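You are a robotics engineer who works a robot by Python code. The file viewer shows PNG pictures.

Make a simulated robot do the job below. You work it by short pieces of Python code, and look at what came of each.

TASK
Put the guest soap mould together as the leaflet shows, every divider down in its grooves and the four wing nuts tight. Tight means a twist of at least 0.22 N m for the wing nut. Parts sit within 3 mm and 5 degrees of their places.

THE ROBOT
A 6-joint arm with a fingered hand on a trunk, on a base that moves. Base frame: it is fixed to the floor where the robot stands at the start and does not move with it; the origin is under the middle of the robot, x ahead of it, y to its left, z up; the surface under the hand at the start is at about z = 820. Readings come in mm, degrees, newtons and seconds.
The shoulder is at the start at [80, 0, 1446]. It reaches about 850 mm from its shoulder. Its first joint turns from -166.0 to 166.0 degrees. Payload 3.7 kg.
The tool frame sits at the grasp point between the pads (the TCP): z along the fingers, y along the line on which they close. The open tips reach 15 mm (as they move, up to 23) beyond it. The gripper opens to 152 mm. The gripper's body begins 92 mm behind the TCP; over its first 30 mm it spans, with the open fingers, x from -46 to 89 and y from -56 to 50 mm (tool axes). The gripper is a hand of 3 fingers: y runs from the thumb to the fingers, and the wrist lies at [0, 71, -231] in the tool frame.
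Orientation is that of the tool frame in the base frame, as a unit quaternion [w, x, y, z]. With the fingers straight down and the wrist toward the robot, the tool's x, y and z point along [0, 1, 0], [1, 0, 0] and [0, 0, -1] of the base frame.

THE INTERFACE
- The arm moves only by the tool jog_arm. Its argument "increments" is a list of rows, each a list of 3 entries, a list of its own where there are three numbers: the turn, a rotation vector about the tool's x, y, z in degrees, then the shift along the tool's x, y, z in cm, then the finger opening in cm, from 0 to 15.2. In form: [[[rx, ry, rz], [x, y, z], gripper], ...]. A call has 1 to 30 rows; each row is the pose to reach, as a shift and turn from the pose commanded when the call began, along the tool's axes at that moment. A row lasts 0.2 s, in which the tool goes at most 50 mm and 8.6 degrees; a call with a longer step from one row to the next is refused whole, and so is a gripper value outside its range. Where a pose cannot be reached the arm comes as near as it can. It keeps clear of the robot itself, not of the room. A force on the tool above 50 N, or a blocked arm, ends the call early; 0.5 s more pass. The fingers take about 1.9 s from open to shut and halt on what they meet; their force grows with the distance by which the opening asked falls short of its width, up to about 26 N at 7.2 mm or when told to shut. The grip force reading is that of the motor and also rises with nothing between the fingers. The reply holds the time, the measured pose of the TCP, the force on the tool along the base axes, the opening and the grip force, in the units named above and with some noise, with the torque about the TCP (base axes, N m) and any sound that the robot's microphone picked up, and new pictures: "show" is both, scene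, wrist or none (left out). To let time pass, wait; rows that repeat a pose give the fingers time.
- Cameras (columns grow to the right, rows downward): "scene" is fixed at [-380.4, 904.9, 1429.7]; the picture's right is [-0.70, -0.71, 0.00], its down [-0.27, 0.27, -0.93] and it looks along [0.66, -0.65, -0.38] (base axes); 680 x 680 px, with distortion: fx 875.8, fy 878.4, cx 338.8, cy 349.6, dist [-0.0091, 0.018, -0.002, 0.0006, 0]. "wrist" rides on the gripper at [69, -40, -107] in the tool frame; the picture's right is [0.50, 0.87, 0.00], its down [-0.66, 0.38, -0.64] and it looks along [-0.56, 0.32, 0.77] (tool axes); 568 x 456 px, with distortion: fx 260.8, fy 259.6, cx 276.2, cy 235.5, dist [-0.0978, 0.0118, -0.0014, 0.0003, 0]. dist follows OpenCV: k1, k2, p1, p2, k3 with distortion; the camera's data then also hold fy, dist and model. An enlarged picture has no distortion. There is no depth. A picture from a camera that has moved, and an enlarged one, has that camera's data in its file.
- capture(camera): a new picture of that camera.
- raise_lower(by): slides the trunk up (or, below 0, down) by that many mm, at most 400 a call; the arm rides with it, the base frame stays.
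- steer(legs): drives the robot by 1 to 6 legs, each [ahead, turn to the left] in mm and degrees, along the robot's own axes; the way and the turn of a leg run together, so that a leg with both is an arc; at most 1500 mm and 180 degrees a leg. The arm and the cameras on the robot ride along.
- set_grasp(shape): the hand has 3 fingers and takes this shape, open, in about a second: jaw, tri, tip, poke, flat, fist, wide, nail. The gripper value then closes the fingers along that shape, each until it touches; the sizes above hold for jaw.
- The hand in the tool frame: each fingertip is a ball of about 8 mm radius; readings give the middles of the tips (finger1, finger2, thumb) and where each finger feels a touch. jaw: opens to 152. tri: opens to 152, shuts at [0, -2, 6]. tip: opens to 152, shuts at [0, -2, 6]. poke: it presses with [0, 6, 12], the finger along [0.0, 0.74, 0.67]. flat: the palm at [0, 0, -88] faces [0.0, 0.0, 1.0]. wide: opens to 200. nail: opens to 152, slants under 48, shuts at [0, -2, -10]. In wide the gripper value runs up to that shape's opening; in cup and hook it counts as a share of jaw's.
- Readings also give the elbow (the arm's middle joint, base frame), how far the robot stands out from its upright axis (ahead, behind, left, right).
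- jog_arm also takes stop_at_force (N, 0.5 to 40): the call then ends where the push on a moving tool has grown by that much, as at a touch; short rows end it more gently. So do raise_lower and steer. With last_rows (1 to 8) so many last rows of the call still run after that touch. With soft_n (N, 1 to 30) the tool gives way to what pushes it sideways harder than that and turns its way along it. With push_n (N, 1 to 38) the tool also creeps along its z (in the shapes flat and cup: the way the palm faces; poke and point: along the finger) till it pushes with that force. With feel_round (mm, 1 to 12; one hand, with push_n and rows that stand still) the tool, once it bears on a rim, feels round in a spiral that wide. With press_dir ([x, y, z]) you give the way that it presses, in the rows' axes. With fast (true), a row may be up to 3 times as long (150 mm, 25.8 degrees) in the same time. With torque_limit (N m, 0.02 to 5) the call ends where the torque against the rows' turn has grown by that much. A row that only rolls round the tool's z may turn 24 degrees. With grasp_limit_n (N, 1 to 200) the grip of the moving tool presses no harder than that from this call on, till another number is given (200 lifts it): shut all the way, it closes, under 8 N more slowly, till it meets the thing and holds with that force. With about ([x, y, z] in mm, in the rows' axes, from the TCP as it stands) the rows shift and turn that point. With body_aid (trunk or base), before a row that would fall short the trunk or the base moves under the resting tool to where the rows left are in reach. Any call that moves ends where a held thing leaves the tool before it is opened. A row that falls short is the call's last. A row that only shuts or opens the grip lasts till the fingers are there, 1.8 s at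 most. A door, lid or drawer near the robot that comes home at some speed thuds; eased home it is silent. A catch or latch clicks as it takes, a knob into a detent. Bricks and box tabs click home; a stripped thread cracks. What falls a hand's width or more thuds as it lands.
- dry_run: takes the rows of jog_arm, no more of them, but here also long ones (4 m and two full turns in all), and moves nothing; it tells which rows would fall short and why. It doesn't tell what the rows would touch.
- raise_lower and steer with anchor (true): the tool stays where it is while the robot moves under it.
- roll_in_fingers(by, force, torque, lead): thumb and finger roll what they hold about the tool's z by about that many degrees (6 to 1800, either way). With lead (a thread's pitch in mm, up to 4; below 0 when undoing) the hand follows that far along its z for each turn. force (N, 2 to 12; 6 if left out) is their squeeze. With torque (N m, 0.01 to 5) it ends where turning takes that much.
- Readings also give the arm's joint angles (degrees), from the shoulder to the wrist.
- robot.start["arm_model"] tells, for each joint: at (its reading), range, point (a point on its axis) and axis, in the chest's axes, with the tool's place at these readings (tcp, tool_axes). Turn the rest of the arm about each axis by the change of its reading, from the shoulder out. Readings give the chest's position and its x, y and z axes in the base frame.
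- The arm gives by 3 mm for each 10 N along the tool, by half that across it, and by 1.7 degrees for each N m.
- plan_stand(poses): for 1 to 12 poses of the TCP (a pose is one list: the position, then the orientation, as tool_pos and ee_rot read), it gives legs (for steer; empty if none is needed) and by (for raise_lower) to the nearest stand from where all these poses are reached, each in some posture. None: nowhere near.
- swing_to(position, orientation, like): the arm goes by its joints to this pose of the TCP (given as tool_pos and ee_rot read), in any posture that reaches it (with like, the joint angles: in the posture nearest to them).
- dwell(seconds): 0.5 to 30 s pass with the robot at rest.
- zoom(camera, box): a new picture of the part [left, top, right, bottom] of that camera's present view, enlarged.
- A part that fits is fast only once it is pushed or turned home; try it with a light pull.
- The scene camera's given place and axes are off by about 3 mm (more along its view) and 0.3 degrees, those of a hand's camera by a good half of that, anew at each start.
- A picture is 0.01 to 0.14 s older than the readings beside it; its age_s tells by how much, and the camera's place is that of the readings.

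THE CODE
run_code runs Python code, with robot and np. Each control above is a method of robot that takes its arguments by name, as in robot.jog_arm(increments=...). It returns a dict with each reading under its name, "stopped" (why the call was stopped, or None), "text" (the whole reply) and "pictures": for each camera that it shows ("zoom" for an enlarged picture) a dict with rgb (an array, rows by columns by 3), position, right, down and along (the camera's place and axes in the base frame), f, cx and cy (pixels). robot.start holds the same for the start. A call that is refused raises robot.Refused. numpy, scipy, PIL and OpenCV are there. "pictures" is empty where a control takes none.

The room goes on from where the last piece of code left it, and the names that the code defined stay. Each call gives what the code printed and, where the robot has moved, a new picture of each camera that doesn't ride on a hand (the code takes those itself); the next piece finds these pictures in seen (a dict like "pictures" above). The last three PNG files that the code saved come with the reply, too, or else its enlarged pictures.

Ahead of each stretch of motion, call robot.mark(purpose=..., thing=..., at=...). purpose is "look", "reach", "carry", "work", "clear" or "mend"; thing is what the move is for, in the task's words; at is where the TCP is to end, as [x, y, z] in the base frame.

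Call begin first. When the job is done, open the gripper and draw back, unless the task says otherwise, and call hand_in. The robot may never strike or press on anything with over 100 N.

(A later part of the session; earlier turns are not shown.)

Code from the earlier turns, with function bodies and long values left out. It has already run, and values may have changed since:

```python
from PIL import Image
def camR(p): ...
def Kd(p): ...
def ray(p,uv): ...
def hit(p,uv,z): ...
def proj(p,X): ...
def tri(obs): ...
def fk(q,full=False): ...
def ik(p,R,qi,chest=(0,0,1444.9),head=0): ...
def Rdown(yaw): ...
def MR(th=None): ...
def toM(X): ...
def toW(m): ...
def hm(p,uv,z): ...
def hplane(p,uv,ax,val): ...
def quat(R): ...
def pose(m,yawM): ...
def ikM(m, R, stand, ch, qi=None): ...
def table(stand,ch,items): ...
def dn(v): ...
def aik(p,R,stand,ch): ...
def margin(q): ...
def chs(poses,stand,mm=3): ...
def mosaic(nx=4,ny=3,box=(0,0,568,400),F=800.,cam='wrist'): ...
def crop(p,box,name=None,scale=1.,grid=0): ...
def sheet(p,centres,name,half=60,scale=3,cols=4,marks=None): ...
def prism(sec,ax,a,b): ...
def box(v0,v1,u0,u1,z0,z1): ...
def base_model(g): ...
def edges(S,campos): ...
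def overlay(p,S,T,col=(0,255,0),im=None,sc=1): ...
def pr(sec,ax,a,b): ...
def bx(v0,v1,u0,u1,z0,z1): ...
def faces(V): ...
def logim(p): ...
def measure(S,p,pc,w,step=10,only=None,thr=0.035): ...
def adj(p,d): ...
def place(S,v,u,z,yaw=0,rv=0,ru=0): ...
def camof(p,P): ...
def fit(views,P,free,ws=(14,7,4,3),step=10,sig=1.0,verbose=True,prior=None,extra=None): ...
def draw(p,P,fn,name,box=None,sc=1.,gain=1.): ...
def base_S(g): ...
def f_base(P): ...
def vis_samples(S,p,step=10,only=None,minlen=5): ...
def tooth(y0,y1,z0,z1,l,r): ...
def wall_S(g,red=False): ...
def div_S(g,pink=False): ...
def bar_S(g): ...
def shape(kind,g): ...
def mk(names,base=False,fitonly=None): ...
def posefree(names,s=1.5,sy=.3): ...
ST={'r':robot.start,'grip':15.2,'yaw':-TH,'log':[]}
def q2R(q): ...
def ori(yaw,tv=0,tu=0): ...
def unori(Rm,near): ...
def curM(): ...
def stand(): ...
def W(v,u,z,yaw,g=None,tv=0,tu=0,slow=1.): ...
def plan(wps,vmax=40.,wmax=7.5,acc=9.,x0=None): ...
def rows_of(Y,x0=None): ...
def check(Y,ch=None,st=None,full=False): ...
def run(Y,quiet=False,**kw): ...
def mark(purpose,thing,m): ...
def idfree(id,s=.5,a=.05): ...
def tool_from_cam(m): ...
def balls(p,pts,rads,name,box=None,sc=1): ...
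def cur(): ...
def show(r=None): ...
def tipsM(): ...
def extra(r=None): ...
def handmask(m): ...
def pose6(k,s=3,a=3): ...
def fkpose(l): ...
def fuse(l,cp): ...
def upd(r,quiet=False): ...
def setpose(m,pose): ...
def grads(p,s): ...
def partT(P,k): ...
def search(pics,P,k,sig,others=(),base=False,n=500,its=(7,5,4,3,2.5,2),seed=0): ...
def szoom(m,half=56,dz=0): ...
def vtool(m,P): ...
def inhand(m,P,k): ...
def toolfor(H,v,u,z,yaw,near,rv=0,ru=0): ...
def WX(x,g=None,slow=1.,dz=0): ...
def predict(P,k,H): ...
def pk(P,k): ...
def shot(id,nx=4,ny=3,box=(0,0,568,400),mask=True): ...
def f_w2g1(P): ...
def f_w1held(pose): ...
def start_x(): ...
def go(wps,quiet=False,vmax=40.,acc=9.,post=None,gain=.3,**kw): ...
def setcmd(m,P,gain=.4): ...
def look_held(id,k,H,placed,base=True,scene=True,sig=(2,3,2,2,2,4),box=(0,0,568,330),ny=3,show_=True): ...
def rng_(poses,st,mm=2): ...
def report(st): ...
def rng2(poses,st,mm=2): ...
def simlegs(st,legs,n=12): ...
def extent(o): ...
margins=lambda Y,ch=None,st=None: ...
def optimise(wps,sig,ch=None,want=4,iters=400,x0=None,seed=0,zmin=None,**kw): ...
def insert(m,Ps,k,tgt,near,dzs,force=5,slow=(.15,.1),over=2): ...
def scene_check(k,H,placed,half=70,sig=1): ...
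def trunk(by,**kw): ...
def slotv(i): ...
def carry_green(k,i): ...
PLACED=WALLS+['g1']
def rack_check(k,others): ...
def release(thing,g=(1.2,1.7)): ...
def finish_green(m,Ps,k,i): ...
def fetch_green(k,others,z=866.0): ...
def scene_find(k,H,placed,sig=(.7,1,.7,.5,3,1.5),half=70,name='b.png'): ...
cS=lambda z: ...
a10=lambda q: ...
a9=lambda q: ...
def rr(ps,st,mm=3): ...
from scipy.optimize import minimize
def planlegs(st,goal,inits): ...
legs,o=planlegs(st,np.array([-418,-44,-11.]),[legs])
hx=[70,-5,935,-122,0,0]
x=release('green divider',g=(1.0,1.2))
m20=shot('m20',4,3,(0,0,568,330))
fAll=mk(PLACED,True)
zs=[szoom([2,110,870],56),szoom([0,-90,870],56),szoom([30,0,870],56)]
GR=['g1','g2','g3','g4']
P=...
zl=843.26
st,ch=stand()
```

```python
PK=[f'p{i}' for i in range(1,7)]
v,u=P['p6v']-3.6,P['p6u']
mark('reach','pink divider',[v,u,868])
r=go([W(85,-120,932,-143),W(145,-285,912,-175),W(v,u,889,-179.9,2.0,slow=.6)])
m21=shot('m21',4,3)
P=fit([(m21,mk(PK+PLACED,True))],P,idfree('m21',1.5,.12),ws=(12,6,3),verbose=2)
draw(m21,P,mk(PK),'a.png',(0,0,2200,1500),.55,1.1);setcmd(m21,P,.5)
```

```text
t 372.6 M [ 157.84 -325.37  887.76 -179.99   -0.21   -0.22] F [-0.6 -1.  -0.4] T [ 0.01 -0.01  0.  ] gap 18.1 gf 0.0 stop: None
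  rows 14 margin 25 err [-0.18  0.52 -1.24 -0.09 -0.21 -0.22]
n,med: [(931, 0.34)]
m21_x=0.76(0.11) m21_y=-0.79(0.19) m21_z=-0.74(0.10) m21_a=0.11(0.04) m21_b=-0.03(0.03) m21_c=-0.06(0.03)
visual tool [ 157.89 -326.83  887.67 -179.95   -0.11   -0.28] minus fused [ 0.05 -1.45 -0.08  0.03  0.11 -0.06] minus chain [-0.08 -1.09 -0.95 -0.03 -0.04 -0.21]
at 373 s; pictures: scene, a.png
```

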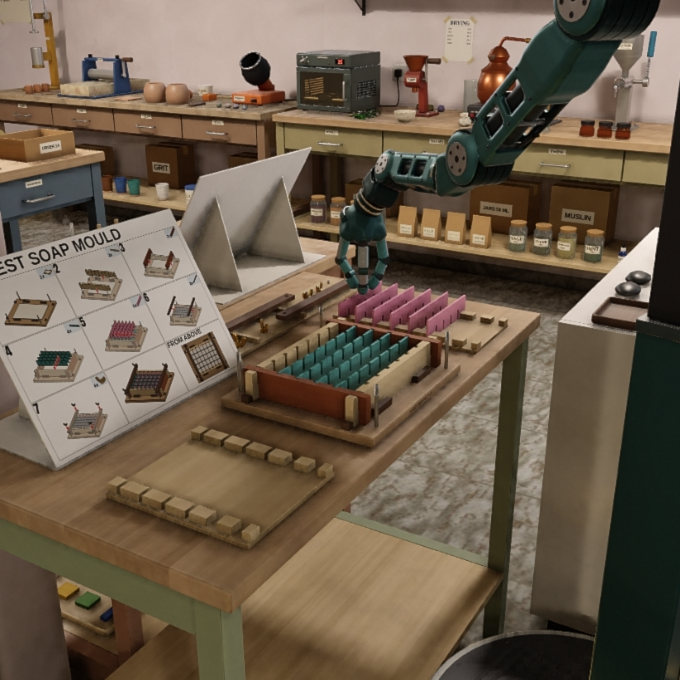

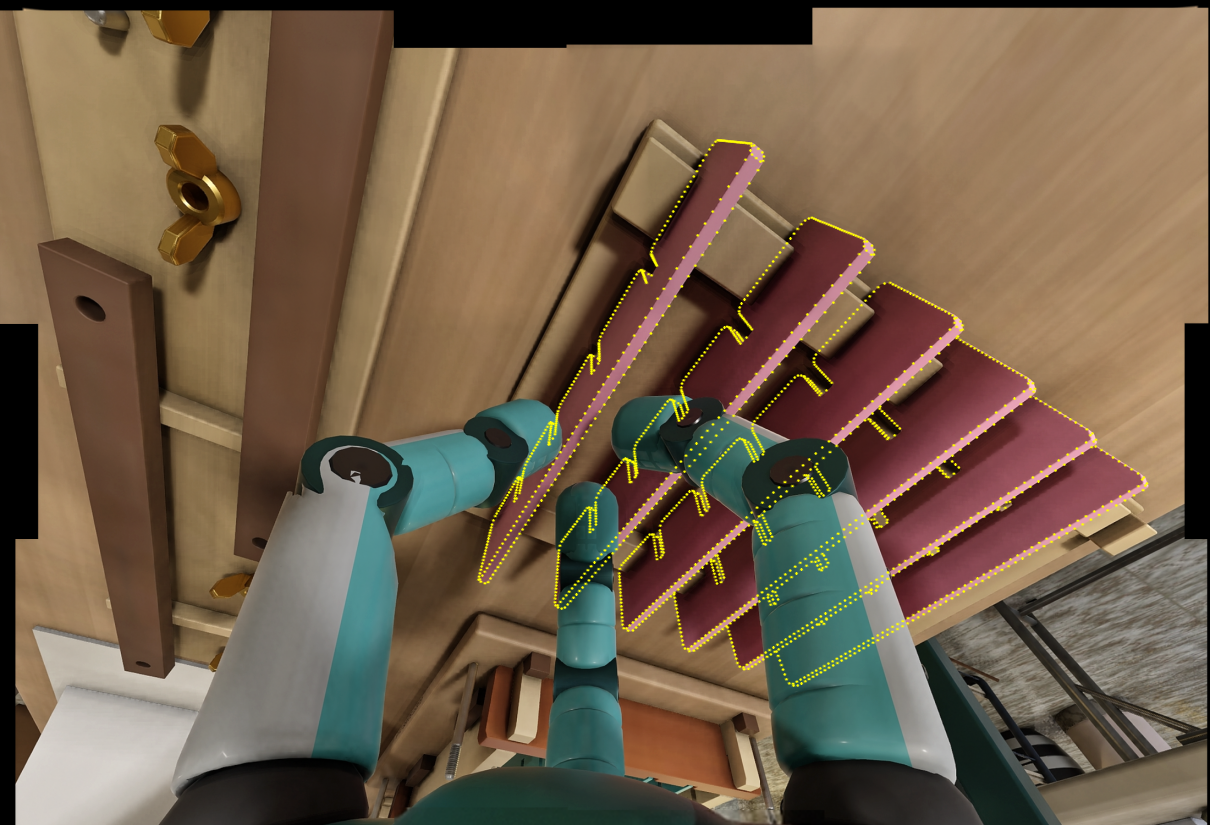

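```python
def slotu(i): return (P['w1u']+P['w2u'])/2+0.1+(2.5-i)*P['pit']
def vmid(): return (P['w1v']+P['w2v'])/2
Hp=(Rdown(-180).T@np.eye(3),Rdown(-180).T@np.array([3.6,0,-40.0]))
def grab_pink(k,z=868.3):
    v,u=P[k+'v']-3.6,P[k+'u']
    r=go([W(v,u,z,-179.9,2.0,slow=.12)],stop_at_force=4);assert r['stopped'] is None
    r=go([[v,u,z,-179.9,0,0,g] for g in (1.0,0,0,0)],grasp_limit_n=14);extra()
def carry_pink(k,i):
    x=start_x();tu=slotu(i)-3.6;tv=vmid()
    mark('carry','pink divider',[tv,tu,898])
    wp=[W(x[0],x[1],884,-179.9,slow=.25),W(x[0]*.96,x[1]+3,921,-178),W(x[0]*.35+8,-215,941,-135)]
    if tu>-30: wp+=[W(12,-110,942,-118),W(tv+2,tu-35 if tu>20 else tu-20,941,-94)]
    else: wp+=[W(8,tu-35,941,-102)]
    wp+=[W(tv,tu,933,-90,slow=.6)]
    return go(wp,vmax=36,acc=8)
grab_pink('p6');r=carry_pink('p6',0);extra()
m22,Ps=look_held('m22','p6',Hp,PLACED,sig=(1.5,1.5,1.5,1.5,2,4))
```

```text
t 374.1 M [ 157.98 -326.48  868.54 -180.02    0.21    0.01] F [-0.4  0.9 -1. ] T [0.01 0.01 0.03] gap 18.1 gf 0.0 stop: None
  rows 5 margin 15 err [-0.03 -0.58  0.24 -0.12  0.21  0.01]
t 375.5 M [ 158.04 -326.44  868.65 -179.99    0.25    0.02] F [-0.1 -0.2 -0.1] T [-0.02  0.01  0.01] gap 9.1 gf 13.7 stop: None
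  rows 4 margin 15 err [ 0.02 -0.54  0.35 -0.09  0.25  0.02]
mean force: [0.25, 0.33, 0.32] | fingertips: [[3.6, 2.5, 5.9], [-6.7, 5.7, 4.6], [-0.1, -14.0, 5.5]] | touch: [[2.4, -1.2, 5.3], -, [0.3, -7.8, 4.6]] | joint angles: [19.2, 41.9, 0.0, 35.0, 28.8, -44.9, 133.5]
t 380.4 M [  3.6   86.14 935.2  -90.    -0.01   0.21] F [-0.3 -0.7  0.4] T [-0.03 -0.04  0.01] gap 9.1 gf 13.8 stop: None
  rows 22 margin 11 err [ 0.8  -0.9   2.2  -0.   -0.01  0.21]
fingertips: [[3.5, 2.1, 3.4], [-7.3, 4.5, 3.0], [-0.1, -14.0, 5.5]] | touch: [[0.6, -0.3, 4.3], -, [-0.2, -6.7, 5.1]] | joint angles: [-25.4, 10.7, 0.0, 102.6, 39.7, -99.8, 114.7]
n,med: [(1456, 0.51)]
m22_x=0.14(0.14) m22_y=-0.17(0.19) m22_z=1.11(0.10) m22_a=-0.12(0.05) m22_b=-0.03(0.03) m22_c=0.08(0.03)
n,med: [(232, 0.46), (223, 0.3)]
p6v=0.62(0.08) p6u=89.45(0.07) p6z=896.57(0.13) p6y=94.51(0.05) p6rv=-0.54(0.13) p6ru=1.81(0.14)
pred [  3.59  89.89 895.21  90.     0.01  -0.21] seen [  0.62  89.45 896.57  94.51  -0.54   1.81]
at 380 s; pictures: scene, a.png, b.png
```

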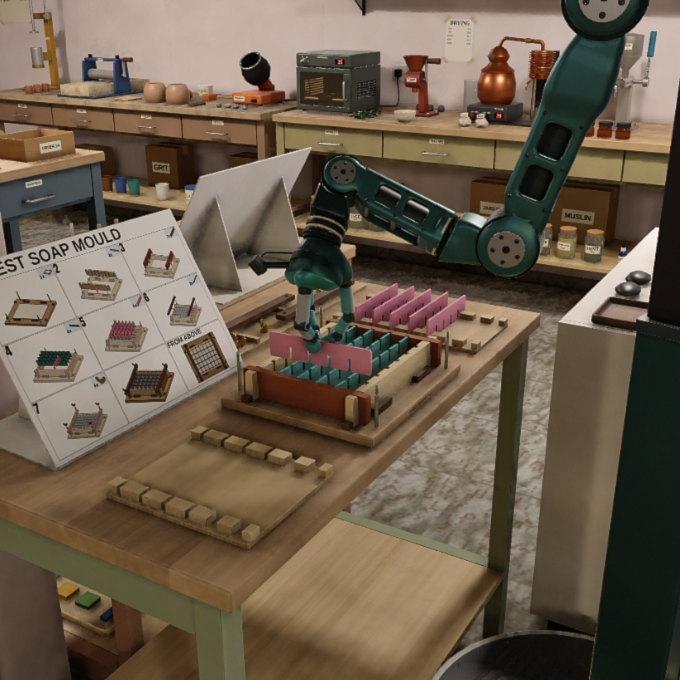

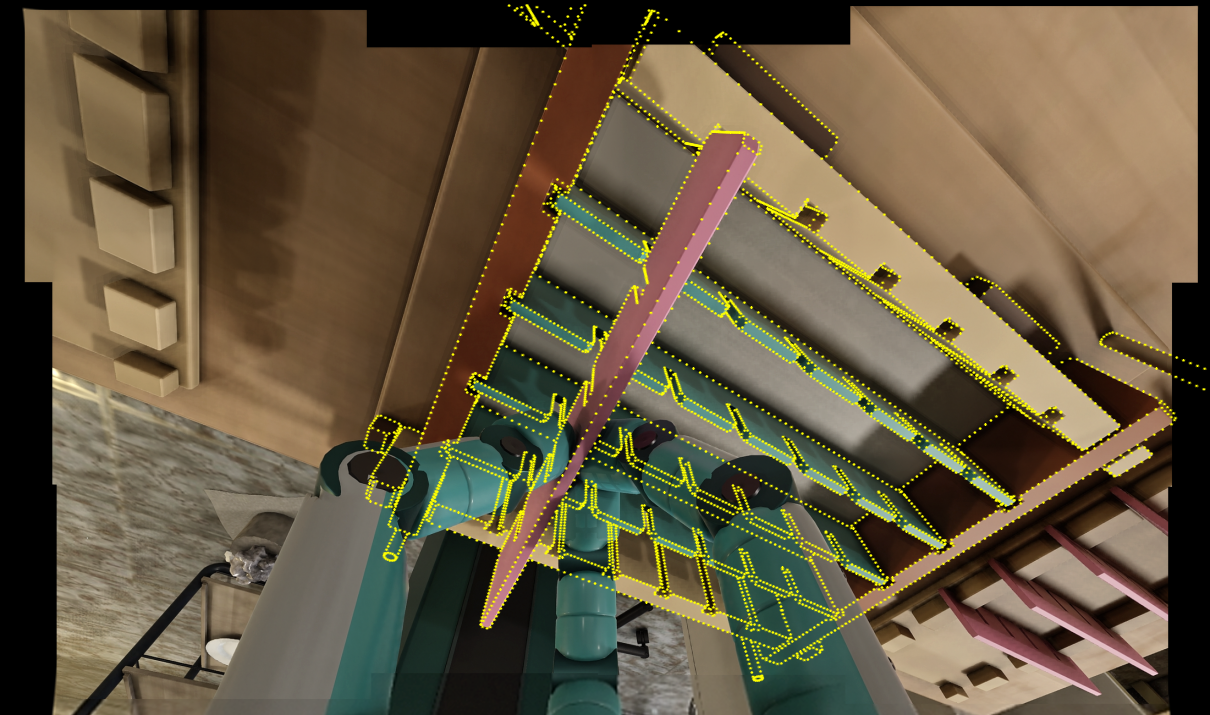

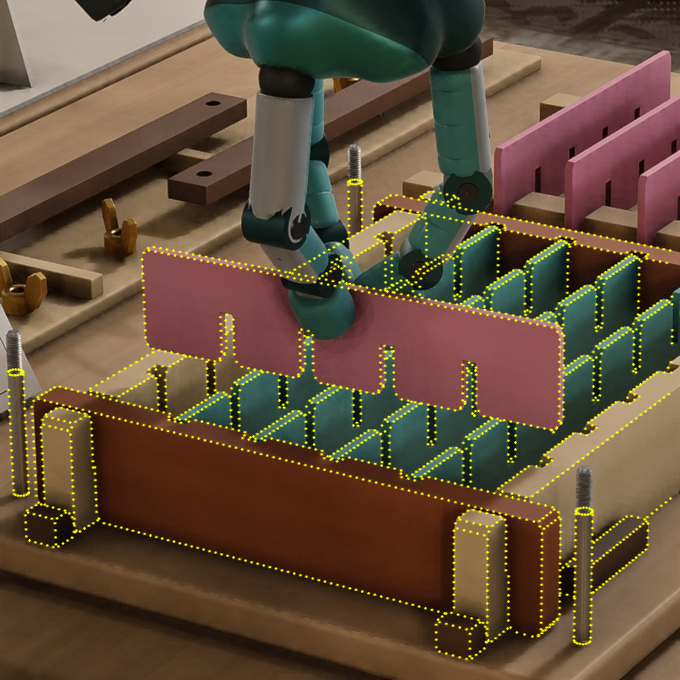

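```python
def start_pink(m,Ps,k,i):
    H=inhand(m,Ps,k);setcmd(m,Ps,.7);yw=90+np.degrees((P['w2u']-P['w1u'])/181)
    x=toolfor(H,vmid(),slotu(i),zl,yw,-90);print('tool target',x)
    r=go([WX(x,dz=889.5-zl,slow=.12),WX(x,dz=877-zl,slow=.06)],stop_at_force=4)
    Pq=scene_find(k,H,PLACED,sig=(.7,.7,.7,.5,3,1.5),half=56);return H,x,Pq
H,x,Pq=start_pink(m22,Ps,'p6',0)
```

```text
visual tool [  2.94  85.67 934.41 -90.08  -0.11   0.12] minus fused [-0.66 -0.47 -0.79 -0.08 -0.09 -0.09] minus chain [-0.11 -1.1   0.75 -0.08 -0.1   0.06]
tool target [  5.19  85.51 880.94 -94.48  -0.64   1.94]
t 383.1 M [  4.95  86.53 914.27 -94.12  -0.49   1.97] F [ 0.1 -0.3 -0.2] T [-0.03 -0.02 -0.02] gap 8.7 gf 14.2 stop: None
  rows 11 margin 16 err [-0.24  1.02 -0.41  0.35  0.14  0.03]
pred [  2.64  91.68 876.59  90.48  -0.16  -0.04] seen [  2.61  90.86 875.24  90.12  -0.2   -0.56]
at 383 s; pictures: scene, b.png
```

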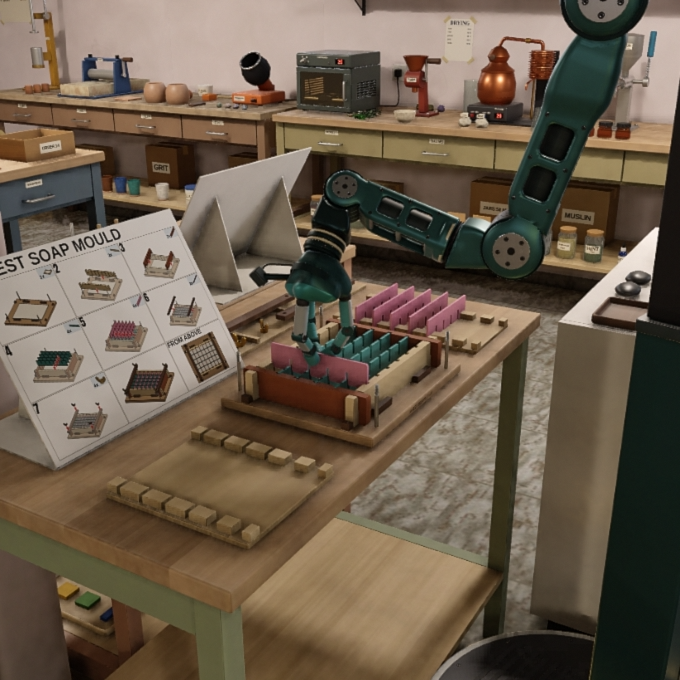

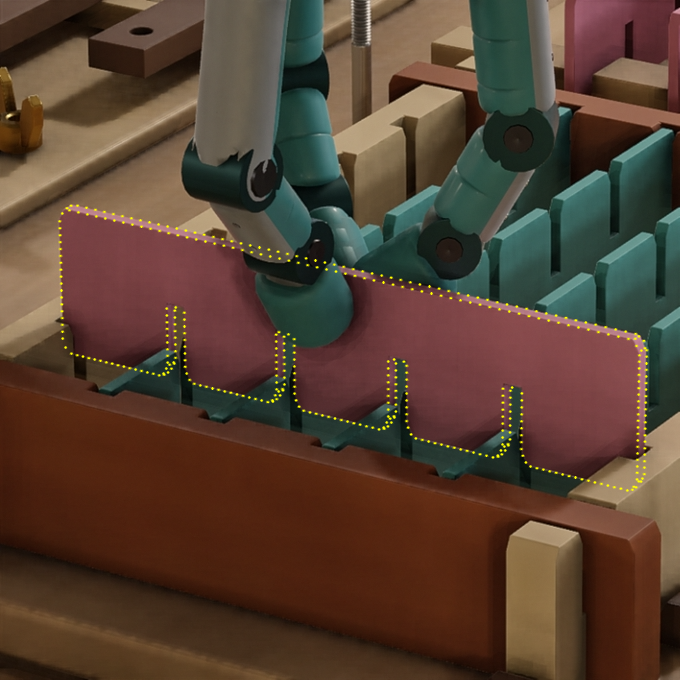

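```python
r=go([WX(x,dz=854-zl,slow=.08)],stop_at_force=4);extra()
Pq=scene_find('p6',H,PLACED,sig=(.7,.7,1.5,.5,2,1.5),half=56)
```

```text
t 385.2 M [  4.63  85.74 891.57 -94.66  -0.49   1.94] F [0.9 0.4 0.2] T [ 0.01 -0.02 -0.02] gap 8.7 gf 14.5 stop: None
  rows 8 margin 22 err [-0.56  0.23 -0.11 -0.18  0.14 -0.  ]
fingertips: [[3.5, 2.1, 3.4], [-7.3, 4.5, 3.0], [0.0, -12.8, 4.5]] | touch: [[1.3, 0.7, 5.0], -, [-0.3, -7.5, 4.8]] | joint angles: [-24.3, 8.5, 0.0, 95.5, 40.0, -90.2, 111.9]
pred [  2.36  90.88 853.88  89.94  -0.14   0.  ] seen [  2.23  91.3  852.21  90.24  -0.5   -3.24]
at 385 s; pictures: scene, b.png
```

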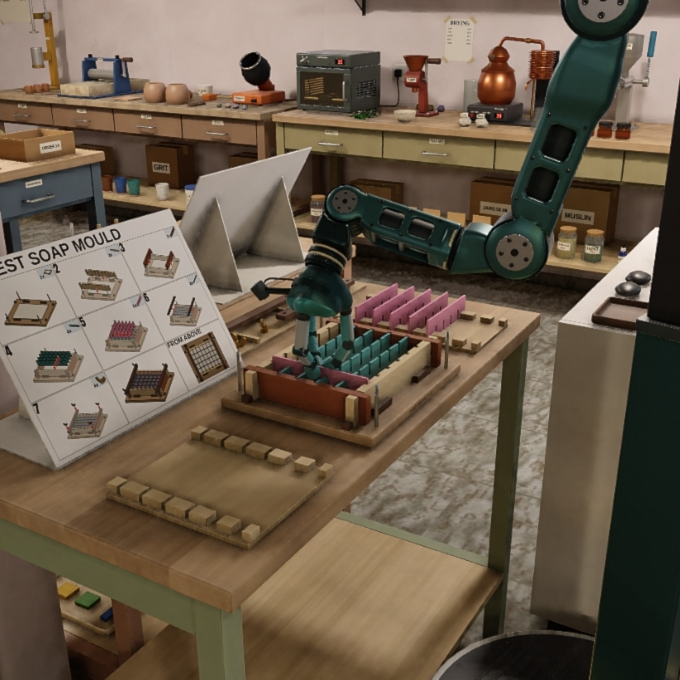

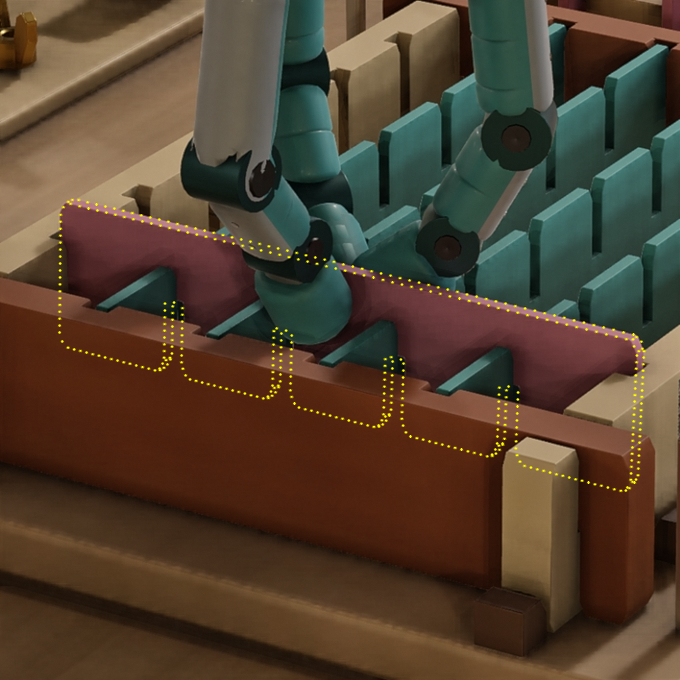

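```python
def release_pink():
    x0=start_x();mark('clear','pink divider',x0+[0,0,20,0,0,0]);Y=[np.r_[x0+[0,0,dz,0,0,0],g] for dz,g in ((1,1.1),(3,1.3),(7,1.6),(13,1.8))]
    r=go(Y,quiet=True);show()
def seated(k,i,name='b.png'):
    Pt=dict(P,**{k+'v':vmid(),k+'u':slotu(i),k+'z':zl+1,k+'y':90.1,k+'rv':0,k+'ru':0});za=szoom([vmid(),slotu(i),880],56);fw=mk(PLACED+[k],2,[k])
    Pq=search([za],Pt,k,[.3,.2,4,.1,1,.2],others=PLACED,base=True,n=200,its=(6,4,3,2))
    Pq=fit([(za,fw)],Pq,{k+'v':.5,k+'u':.3,k+'z':2,k+'rv':1},ws=(4,3),verbose=False);print('seated?',pk(Pq,k));draw(za,Pq,fw,name);return Pq
release_pink();Pq=seated('p6',0)
```

```text
t 386.5 M [  4.26  85.08 906.8  -94.68  -0.34   2.01] F [-0.1 -0.1  0.9] T [0.   0.   0.03] gap 17.4 gf 0.0 stop: None
seated? [  2.91  90.47 843.18  89.93   0.13  -0.37]
at 386 s; pictures: scene, b.png
```

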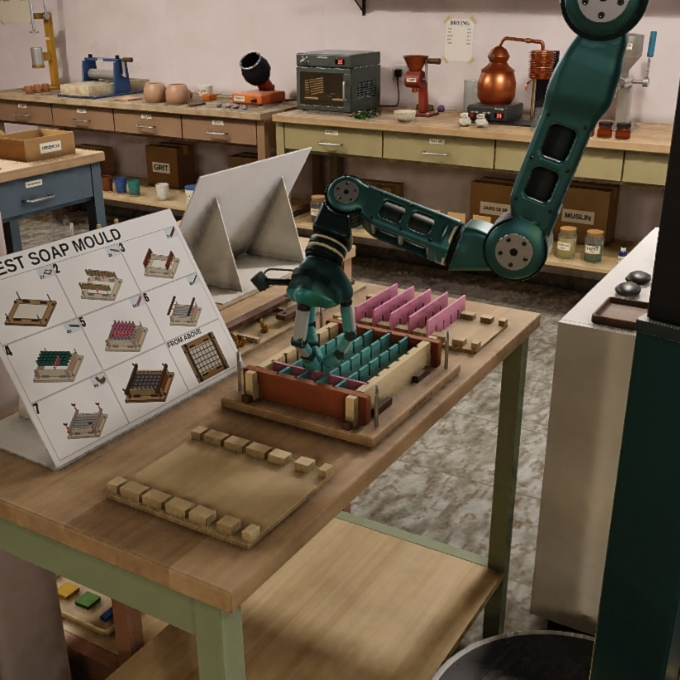

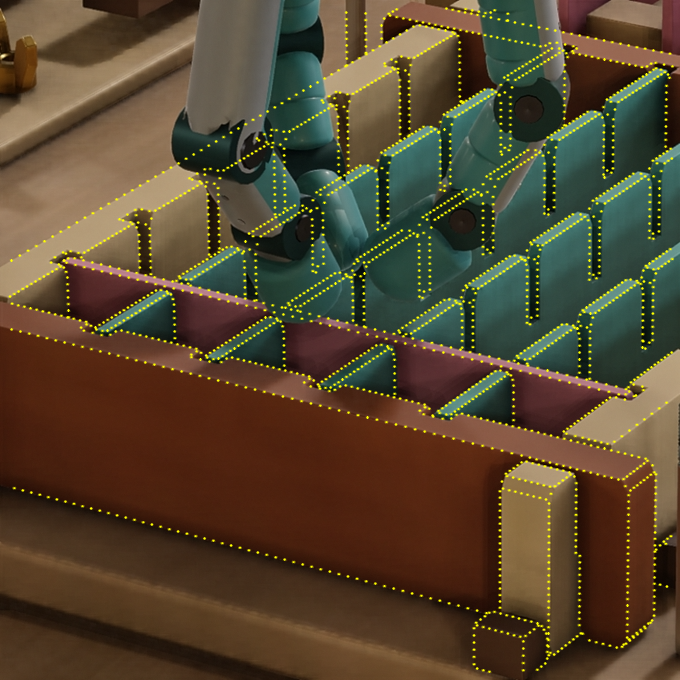

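```python
def accept(k,Pq):
    assert abs(Pq[k+'z']-zl)<1.0 and abs(Pq[k+'rv'])<.6,'not seated'
    P.update({k+'v':Pq[k+'v'],k+'u':Pq[k+'u'],k+'z':zl,k+'y':90.1,k+'rv':0,k+'ru':0});PLACED.append(k)
def reach_pink(k,others):
    Pg=rack_check2(k,others);assert abs(Pg[k+'ru'])<2.5,Pg[k+'ru']
    v,u=P[k+'v']-3.6,P[k+'u'];x=start_x();mark('reach','pink divider',[v,u,868.3])
    go([W(x[0]+(v-x[0])*.25,x[1]+(u-x[1])*.35,max(925,x[2]-10),-125,2.0),W(v-(v-x[0])*.05,u+30,905,-175),W(v,u,887,-179.9,slow=.5)])
def rack_check2(k,others):
    zs=[szoom([P[k+'v'],P[k+'u'],850],45)];fn=mk(list(others)+[k],False,[k])
    Pg=search(zs,dict(P,**{k+'z':P['rz']}),k,[.3,.3,.1,.1,.1,3],others=others,n=150,its=(5,3,2))
    return fit([(z,fn) for z in zs],Pg,{k+'v':.3,k+'u':.5,k+'ru':3},ws=(4,3))
accept('p6',Pq)
trunk(42)
reach_pink('p5',['p4','p3']);grab_pink('p5');r=carry_pink('p5',1);extra()
m23,Ps=look_held('m23','p5',Hp,PLACED,sig=(2,1.5,1.5,3,2,4),show_=False)
draw(m23,Ps,mk(['p5']),'a.png',(500,0,1900,1300),.5,1.1)
```

```text
t 387.5 M [  3.13  84.88 947.74 -94.73  -0.44   1.94] F [ 0.4  0.4 -0.1] T [-0.03  0.01  0.01] gap 19.2 gf 0.1 stop: None
chain err [-1.67 -0.54  0.45 -0.15  0.08 -0.02] ((np.float64(-419.42845692020046), np.float64(-45.567237126237266), np.float64(-12.496353560882543)), np.float64(1462.4))
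n,med: [(183, 0.17)]
p5v=123.77(0.24) p5u=-325.80(0.32) p5ru=-0.86(0.37)
t 391.4 M [ 118.47 -325.91  886.68 -179.85   -0.11    0.02] F [-0.7 -1.1 -0.3] T [ 0.04 -0.01  0.  ] gap 20.5 gf 0.1 stop: None
  rows 17 margin 22 err [-1.47  0.08 -0.32  0.05 -0.11  0.02]
t 392.9 M [ 118.12 -327.27  867.35 -179.84   -0.16   -0.07] F [0.4 0.3 0. ] T [ 0.01  0.02 -0.02] gap 20.5 gf 0.1 stop: None
  rows 5 margin 17 err [-1.82 -1.28 -0.95  0.06 -0.16 -0.07]
t 394.5 M [ 119.1  -326.11  868.35 -179.87   -0.11   -0.01] F [-0.  -0.5  0.1] T [0.   0.   0.01] gap 6.8 gf 13.5 stop: None
  rows 4 margin 16 err [-0.84 -0.12  0.05  0.03 -0.11 -0.01]
mean force: [0.34, 0.08, 0.39] | fingertips: [[6.7, 3.7, 3.2], [-6.9, 4.0, 4.2], [0.1, -10.9, 6.2]] | touch: [[5.4, 0.7, 4.8], [-5.3, -0.1, 3.8], [0.0, -5.7, 5.3]] | joint angles: [21.5, 36.4, 0.0, 36.0, 32.2, -42.4, 127.6]
t 399.1 M [  1.73  52.92 933.27 -89.88  -0.02  -0.07] F [ 0.2 -0.6 -0.4] T [-0.02  0.01  0.  ] gap 5.3 gf 14.9 stop: None
  rows 21 margin 16 err [-1.07 -0.06  0.27  0.12 -0.02 -0.07]
fingertips: [[5.4, 3.6, 5.6], [-6.2, 3.6, 3.8], [-0.9, -12.0, 5.3]] | touch: [[4.1, -0.5, 5.5], [-4.1, -0.6, 5.2], [-0.2, -5.7, 6.3]] | joint angles: [-20.2, 8.3, 0.0, 96.1, 39.8, -96.2, 105.0]
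n,med: [(1805, 0.84)]
m23_x=1.09(0.15) m23_y=-1.24(0.17) m23_z=0.51(0.09) m23_a=-0.09(0.05) m23_b=-0.06(0.04) m23_c=0.04(0.03)
n,med: [(220, 0.47), (226, 0.47)]
p5v=0.46(0.08) p5u=54.57(0.08) p5z=893.36(0.14) p5y=90.19(0.06) p5rv=0.02(0.14) p5ru=3.52(0.16)
pred [  1.72  56.47 893.26  90.12   0.02   0.07] seen [  0.46  54.57 893.36  90.19   0.02   3.52]
at 399 s; pictures: scene, a.png
```

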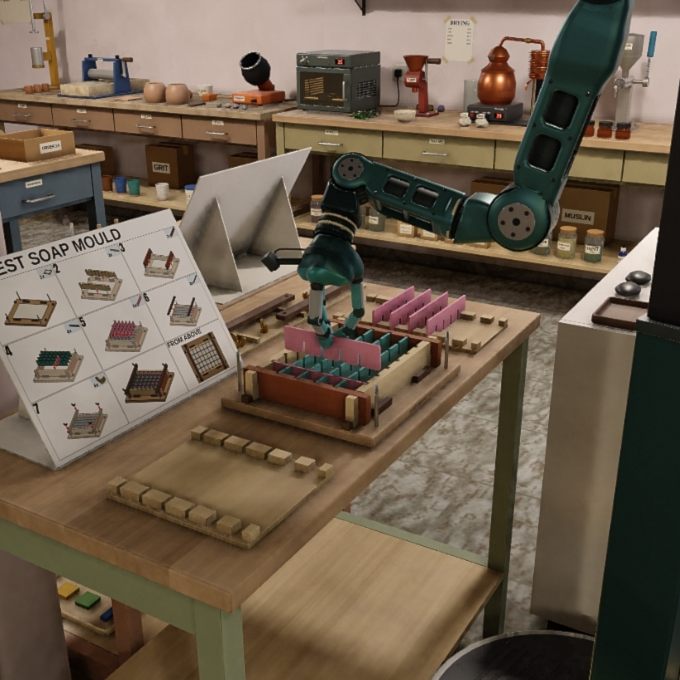

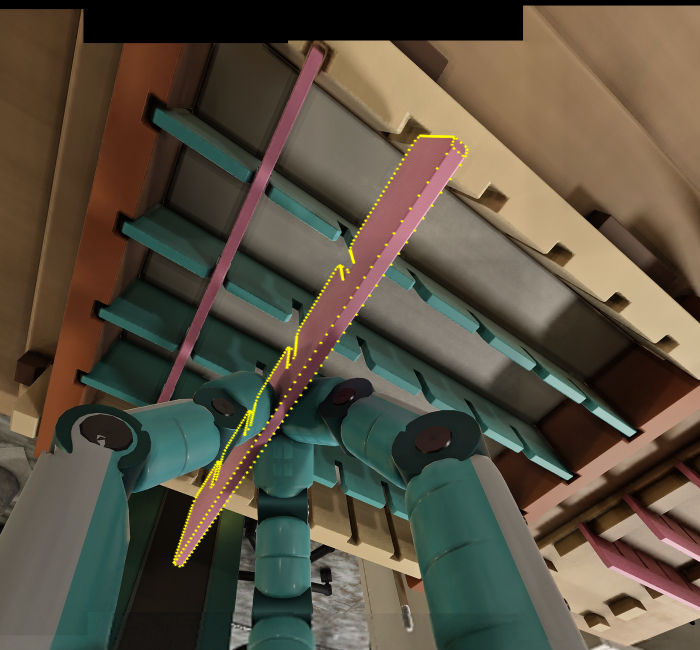

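```python
def finish_pink(m,Ps,k,i):
    H,x,Pq=start_pink(m,Ps,k,i)
    assert abs(Pq[k+'rv'])<1.3 and Pq[k+'z']<879.5,'caught at the mouth'
    r=go([W(x[0],x[1],892,x[3],None,x[4],x[5],.09)],stop_at_force=4)
    print('bottom at',pk(predict(P,k,H),k)[2]);assert pk(predict(P,k,H),k)[2]<859.5,'stopped high'
    release_pink();Pq=seated(k,i);accept(k,Pq)
def next_pink(k,others,i,id):
    reach_pink(k,others);grab_pink(k);r=carry_pink(k,i);extra()
    m,Ps=look_held(id,k,Hp,PLACED,sig=(2,1.5,1.5,3,2,4),show_=False)
    draw(m,Ps,mk([k]),'a.png',(500,0,1900,1300),.45,1.1);return m,Ps
finish_pink(m23,Ps,'p5',1)
m24,Ps=next_pink('p4',['p3','p2'],2,'m24')
```

```text
visual tool [  2.6   52.32 932.22 -89.95  -0.11  -0.1 ] minus fused [ 0.87 -0.6  -1.05 -0.07 -0.09 -0.03] minus chain [ 0.12 -0.64 -0.87  0.01 -0.1  -0.08]
tool target [  4.94  51.95 881.9  -90.01  -0.09   3.42]
t 401.5 M [  5.81  51.8  917.6  -89.76   0.04   3.4 ] F [-0.1  0.4 -0.3] T [ 0.01  0.01 -0.03] gap 5.3 gf 14.4 stop: None
  rows 10 margin 19 err [ 0.87 -0.15  1.95  0.25  0.13 -0.01]
pred [  3.76  56.41 878.95  90.37  -0.15   0.02] seen [  3.42  57.39 878.62  90.17   0.32  -0.62]
t 403.3 M [  4.49  51.83 892.49 -89.78  -0.     3.54] F [-0.6  2.8  1.4] T [ 0.07 -0.02 -0.01] gap 5.3 gf 13.9 stop: None
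  rows 7 margin 22 err [-0.45 -0.12  0.49  0.23  0.09  0.12]
bottom at 853.8551361402905
t 404.6 M [  4.94  51.8  907.4  -89.84   0.06   3.46] F [-0.8  0.   0.8] T [ 0.01  0.02 -0.01] gap 18.5 gf 0.1 stop: None
seated? [  2.27  56.6  843.51  90.06   0.08  -0.15]
n,med: [(193, 0.18)]
p4v=85.72(0.23) p4u=-326.01(0.30) p4ru=-0.73(0.36)
t 408.4 M [  82.21 -325.35  888.08 -180.05    0.06    0.12] F [-0.7 -0.3  0.8] T [-0.    0.03  0.  ] gap 19.4 gf 0.1 stop: None
  rows 17 margin 23 err [ 0.36  0.68  1.08 -0.15  0.06  0.12]
t 409.7 M [  81.61 -324.4   870.34 -180.02    0.04    0.12] F [ 0.3 -0.1 -0.2] T [-0.04  0.02  0.03] gap 19.4 gf 0.1 stop: None
  rows 5 margin 33 err [-0.24  1.62  2.04 -0.12  0.04  0.12]
t 411.2 M [  81.29 -325.7   868.91 -180.01    0.02    0.03] F [ 0.7 -0.2 -0.2] T [-0.02  0.01  0.  ] gap 5.7 gf 14.5 stop: None
  rows 4 margin 33 err [-0.56  0.32  0.61 -0.11  0.02  0.03]
mean force: [0.2, 0.11, 0.21] | fingertips: [[5.8, 4.8, 4.7], [-5.7, 4.2, 4.0], [1.2, -11.8, 5.7]] | touch: [[4.9, 0.0, 5.1], [-4.0, -0.3, 5.0], [-0.5, -6.3, 5.3]] | joint angles: [24.4, 26.9, 0.0, 53.5, 30.0, -50.6, 130.0]
t 416.2 M [  2.99  18.46 933.49 -89.99  -0.13   0.06] F [-0.1 -0.6  0.2] T [ 0.01 -0.08 -0.01] gap 4.6 gf 14.0 stop: None
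  rows 21 margin 14 err [ 0.18 -0.45  0.49  0.01 -0.13  0.06]
fingertips: [[6.2, 2.7, 4.6], [-6.2, 2.7, 5.3], [1.2, -11.8, 5.7]] | touch: [[3.4, 0.5, 5.3], [-3.3, 0.2, 5.1], [-0.1, -5.9, 6.0]] | joint angles: [-14.2, 7.9, 0.0, 96.5, 40.8, -100.0, 100.7]
n,med: [(2000, 0.8)]
m24_x=1.38(0.14) m24_y=-0.45(0.14) m24_z=1.30(0.07) m24_a=-0.07(0.04) m24_b=-0.05(0.03) m24_c=-0.02(0.03)
n,med: [(221, 0.45), (223, 0.44)]
p4v=2.46(0.08) p4u=19.93(0.08) p4z=893.06(0.14) p4y=90.01(0.06) p4rv=-0.97(0.14) p4ru=2.42(0.16)
pred [  2.9   22.11 893.49  90.01   0.13  -0.06] seen [  2.46  19.93 893.06  90.01  -0.97   2.42]
at 416 s; pictures: scene, b.png, a.png
```

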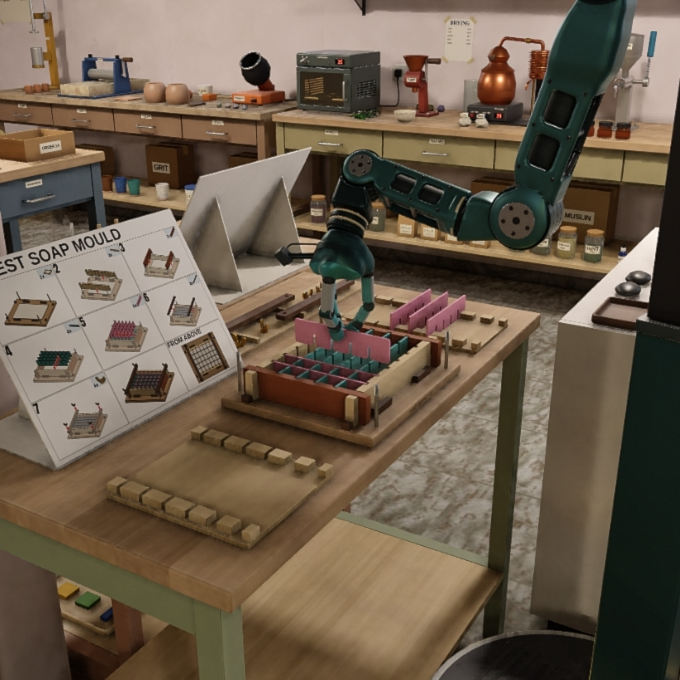

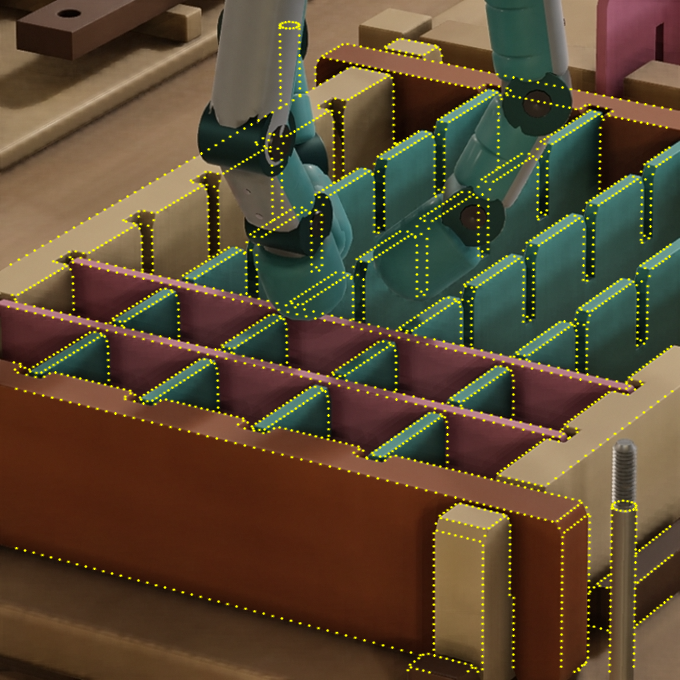

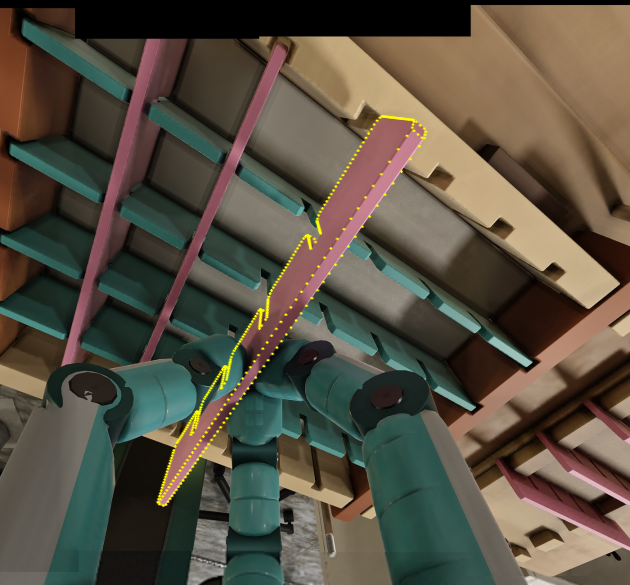

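```python
Hp=(Hp[0],Rdown(-180).T@np.array([2.2,0,-40.0]))
def finish_pink(m,Ps,k,i):
    H,x,Pq=start_pink(m,Ps,k,i)
    assert abs(Pq[k+'rv'])<1.3 and Pq[k+'z']<880,'caught at the mouth'
    r=go([W(x[0],x[1],893,x[3],None,x[4],x[5],.09)],stop_at_force=4)
    print('bottom at',pk(predict(P,k,H),k)[2]);assert pk(predict(P,k,H),k)[2]<859.5,'stopped high'
    release_pink();Pq=seated(k,i);accept(k,Pq)
finish_pink(m24,Ps,'p4',2)
m25,Ps=next_pink('p3',['p2','p1'],3,'m25')
```

```text
visual tool [  3.08  17.07 932.29 -90.01  -0.21   0.08] minus fused [ 0.09 -1.39 -1.2  -0.02 -0.08  0.01] minus chain [ 0.22 -1.71 -0.86 -0.01 -0.17  0.06]
tool target [  4.09  18.01 882.32 -89.91  -1.18   2.5 ]
t 418.5 M [  4.21  20.08 915.29 -89.88  -1.24   2.36] F [-0.7  0.1 -0.5] T [ 0.01 -0.    0.02] gap 4.6 gf 14.0 stop: None
  rows 9 margin 15 err [ 0.11  2.08 -0.76  0.04 -0.06 -0.13]
pred [  2.88  24.5  876.23  90.16   0.05   0.13] seen [  2.09  23.83 876.53  89.92   0.22  -0.39]
t 420.3 M [  4.66  19.19 893.4  -89.94  -1.22   2.35] F [ 0.3 -0.3 -0.4] T [ 0.03 -0.01  0.02] gap 4.6 gf 13.7 stop: None
  rows 7 margin 18 err [ 0.57  1.19  0.4  -0.03 -0.04 -0.15]
bottom at 854.337132484975
t 422.0 M [  4.31  17.92 906.02 -89.94  -1.25   2.34] F [-0.9  0.1 -0.5] T [ 0.    0.   -0.01] gap 18.4 gf 0.0 stop: None
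seated? [  2.67  22.32 843.15  89.99   0.11  -0.47]
n,med: [(205, 0.11)]
p3v=47.27(0.21) p3u=-325.90(0.29) p3ru=-0.28(0.32)
t 425.9 M [  43.09 -327.23  886.18 -179.58    0.11    0.1 ] F [-0.5 -0.2 -0.4] T [ 0.   -0.02  0.01] gap 17.8 gf 0.0 stop: None
  rows 17 margin 19 err [-0.66 -1.15 -0.82  0.32  0.11  0.1 ]
t 427.2 M [  43.26 -324.92  867.58 -180.07   -0.04    0.15] F [-0.3 -0.2  0.4] T [-0.01  0.   -0.02] gap 17.8 gf 0.0 stop: None
  rows 5 margin 41 err [-0.49  1.15 -0.72 -0.17 -0.04  0.15]
t 428.9 M [  43.16 -325.76  867.73 -180.05    0.08    0.07] F [0.8 0.2 0.3] T [ 0.   -0.03  0.  ] gap 5.7 gf 14.3 stop: None
  rows 4 margin 43 err [-0.59  0.32 -0.57 -0.15  0.08  0.07]
mean force: [0.04, 0.29, 0.57] | fingertips: [[6.6, 4.2, 4.4], [-6.2, 4.7, 4.5], [-1.0, -10.8, 5.7]] | touch: [[5.3, 0.3, 4.9], [-4.3, 0.3, 4.5], [-0.4, -5.2, 6.7]] | joint angles: [27.6, 20.3, 0.0, 64.3, 30.1, -55.8, 129.2]
t 433.6 M [  1.09 -13.9  933.64 -89.98  -0.22  -0.16] F [ 1.1  0.2 -0.8] T [-0.01 -0.02  0.  ] gap 5.7 gf 14.4 stop: None
  rows 21 margin 11 err [-1.72  1.25  0.64  0.02 -0.22 -0.16]
fingertips: [[6.6, 4.2, 4.4], [-6.2, 4.7, 4.5], [-1.0, -10.8, 5.7]] | touch: [[4.9, 0.4, 5.2], [-3.8, 0.2, 4.9], [0.3, -6.2, 6.1]] | joint angles: [-8.9, 7.7, 0.0, 96.9, 41.1, -103.6, 96.9]
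n,med: [(1947, 1.04)]
m25_x=0.86(0.13) m25_y=0.73(0.15) m25_z=0.61(0.07) m25_a=0.07(0.05) m25_b=0.04(0.03) m25_c=-0.08(0.02)
n,med: [(222, 0.48), (220, 0.37)]
p3v=-0.64(0.08) p3u=-12.61(0.08) p3z=895.77(0.14) p3y=89.70(0.06) p3rv=0.12(0.14) p3ru=2.50(0.16)
pred [  0.94 -11.81 893.63  90.02   0.22   0.16] seen [ -0.64 -12.61 895.77  89.7    0.12   2.5 ]
at 434 s; pictures: scene, b.png, a.png
```

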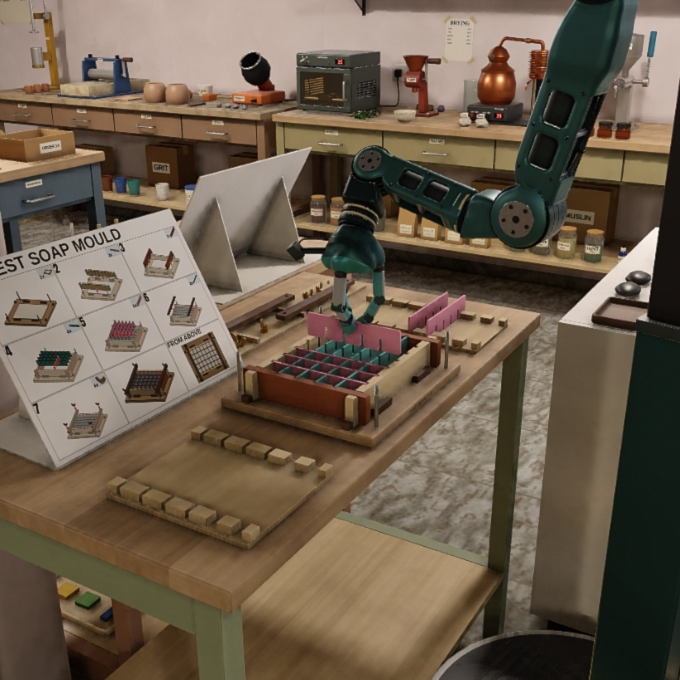

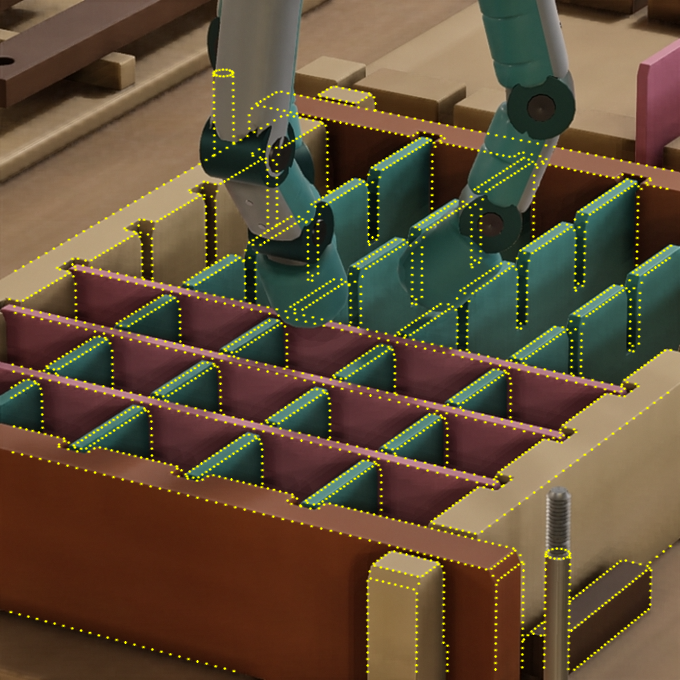

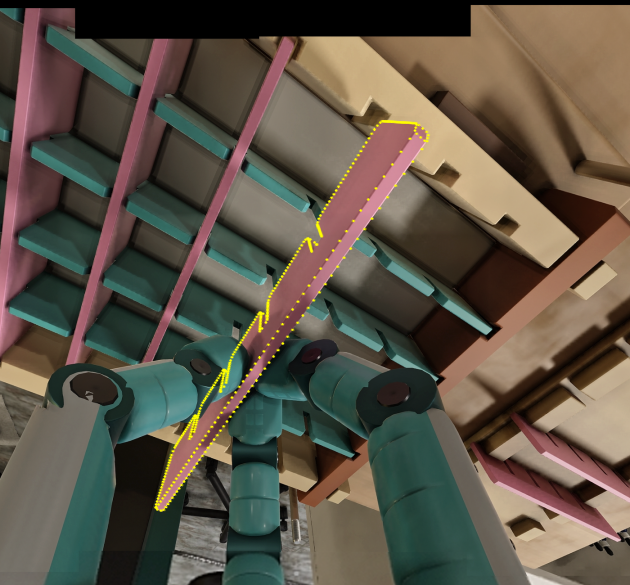

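```python
finish_pink(m25,Ps,'p3',3)
m26,Ps=next_pink('p2',['p1'],4,'m26')
Image.new('RGB',(8,8)).save('b.png')
```

```text
visual tool [  0.86 -15.13 933.54 -89.89  -0.17  -0.1 ] minus fused [-0.24 -1.23 -0.1   0.09  0.05  0.05] minus chain [-1.44 -0.35  0.35  0.1  -0.1  -0.06]
tool target [  4.24 -15.7  880.89 -89.46  -0.05   2.39]
t 435.9 M [  4.08 -15.34 914.73 -89.63   0.02   2.28] F [0.6 1.2 0.1] T [ 0.03 -0.04 -0.03] gap 6.1 gf 13.4 stop: None
  rows 9 margin 12 err [-0.17  0.36  0.1  -0.18  0.07 -0.12]
pred [  2.69 -11.26 877.09  89.95  -0.06   0.12] seen [  2.61 -11.3  876.91  89.91  -1.02  -1.7 ]
t 437.8 M [  4.84 -14.91 893.44 -89.63  -0.09   2.29] F [0.2 0.9 0.2] T [ 0.04 -0.01  0.03] gap 6.8 gf 13.6 stop: None
  rows 7 margin 15 err [ 0.6   0.78  0.44 -0.18 -0.04 -0.1 ]
bottom at 855.8018210627658
t 439.4 M [  5.93 -14.93 904.72 -89.64  -0.03   2.27] F [-0.1  0.2  0.4] T [ 0.    0.   -0.03] gap 16.6 gf 0.0 stop: None
seated? [  2.45 -11.37 843.68  90.09   0.01  -0.16]
n,med: [(213, 0.08)]
p2v=9.39(0.21) p2u=-326.08(0.30) p2ru=-0.50(0.33)
t 443.3 M [   7.04 -325.06  887.43 -179.72    0.07    0.29] F [ 0.2 -0.4  0.6] T [ 0.01  0.02 -0.01] gap 19.0 gf 0.2 stop: None
  rows 17 margin 16 err [1.29 1.21 0.43 0.18 0.07 0.29]
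t 444.7 M [   7.37 -327.39  868.97 -179.66    0.01    0.29] F [-0.3 -0.2 -0.6] T [-0.    0.03  0.01] gap 19.0 gf 0.0 stop: None
  rows 5 margin 43 err [ 1.61 -1.12  0.67  0.24  0.01  0.29]
t 446.5 M [   6.47 -326.15  868.09 -179.95    0.1     0.02] F [-0.4 -0.6  0.2] T [-0.02 -0.    0.01] gap 5.8 gf 14.7 stop: None
  rows 4 margin 45 err [ 0.72  0.12 -0.21 -0.05  0.1   0.02]
mean force: [-0.08, -0.35, 0.23] | fingertips: [[5.9, 3.4, 4.9], [-6.1, 4.1, 3.3], [0.0, -12.4, 5.9]] | touch: [[4.4, 0.4, 6.6], [-3.2, -0.2, 4.8], [-0.2, -6.7, 5.9]] | joint angles: [31.3, 14.9, 0.0, 72.5, 31.0, -60.1, 127.0]
t 450.9 M [  2.3  -50.56 931.98 -89.89  -0.02   0.12] F [ 0.1  0.3 -0.2] T [-0.03  0.01  0.01] gap 5.7 gf 13.8 stop: None
  rows 21 margin 8 err [-0.51 -1.34 -1.02  0.11 -0.02  0.12]
fingertips: [[5.9, 3.4, 4.9], [-6.1, 4.1, 3.3], [0.0, -12.4, 5.9]] | touch: [[2.9, -0.4, 6.8], [-4.2, -0.4, 5.5], [-0.3, -6.1, 6.6]] | joint angles: [-2.7, 8.5, 0.0, 95.5, 41.6, -107.0, 91.7]
n,med: [(1863, 0.97)]
m26_x=0.75(0.13) m26_y=0.46(0.14) m26_z=0.91(0.08) m26_a=-0.06(0.05) m26_b=-0.04(0.03) m26_c=0.02(0.02)
n,med: [(222, 0.32), (219, 0.34)]
p2v=-1.62(0.07) p2u=-49.18(0.08) p2z=893.47(0.14) p2y=90.64(0.06) p2rv=0.17(0.14) p2ru=3.08(0.15)
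pred [  2.28 -48.27 891.99  90.11   0.02  -0.12] seen [ -1.62 -49.18 893.47  90.64   0.17   3.08]
at 451 s; pictures: scene, a.png, b.png
```

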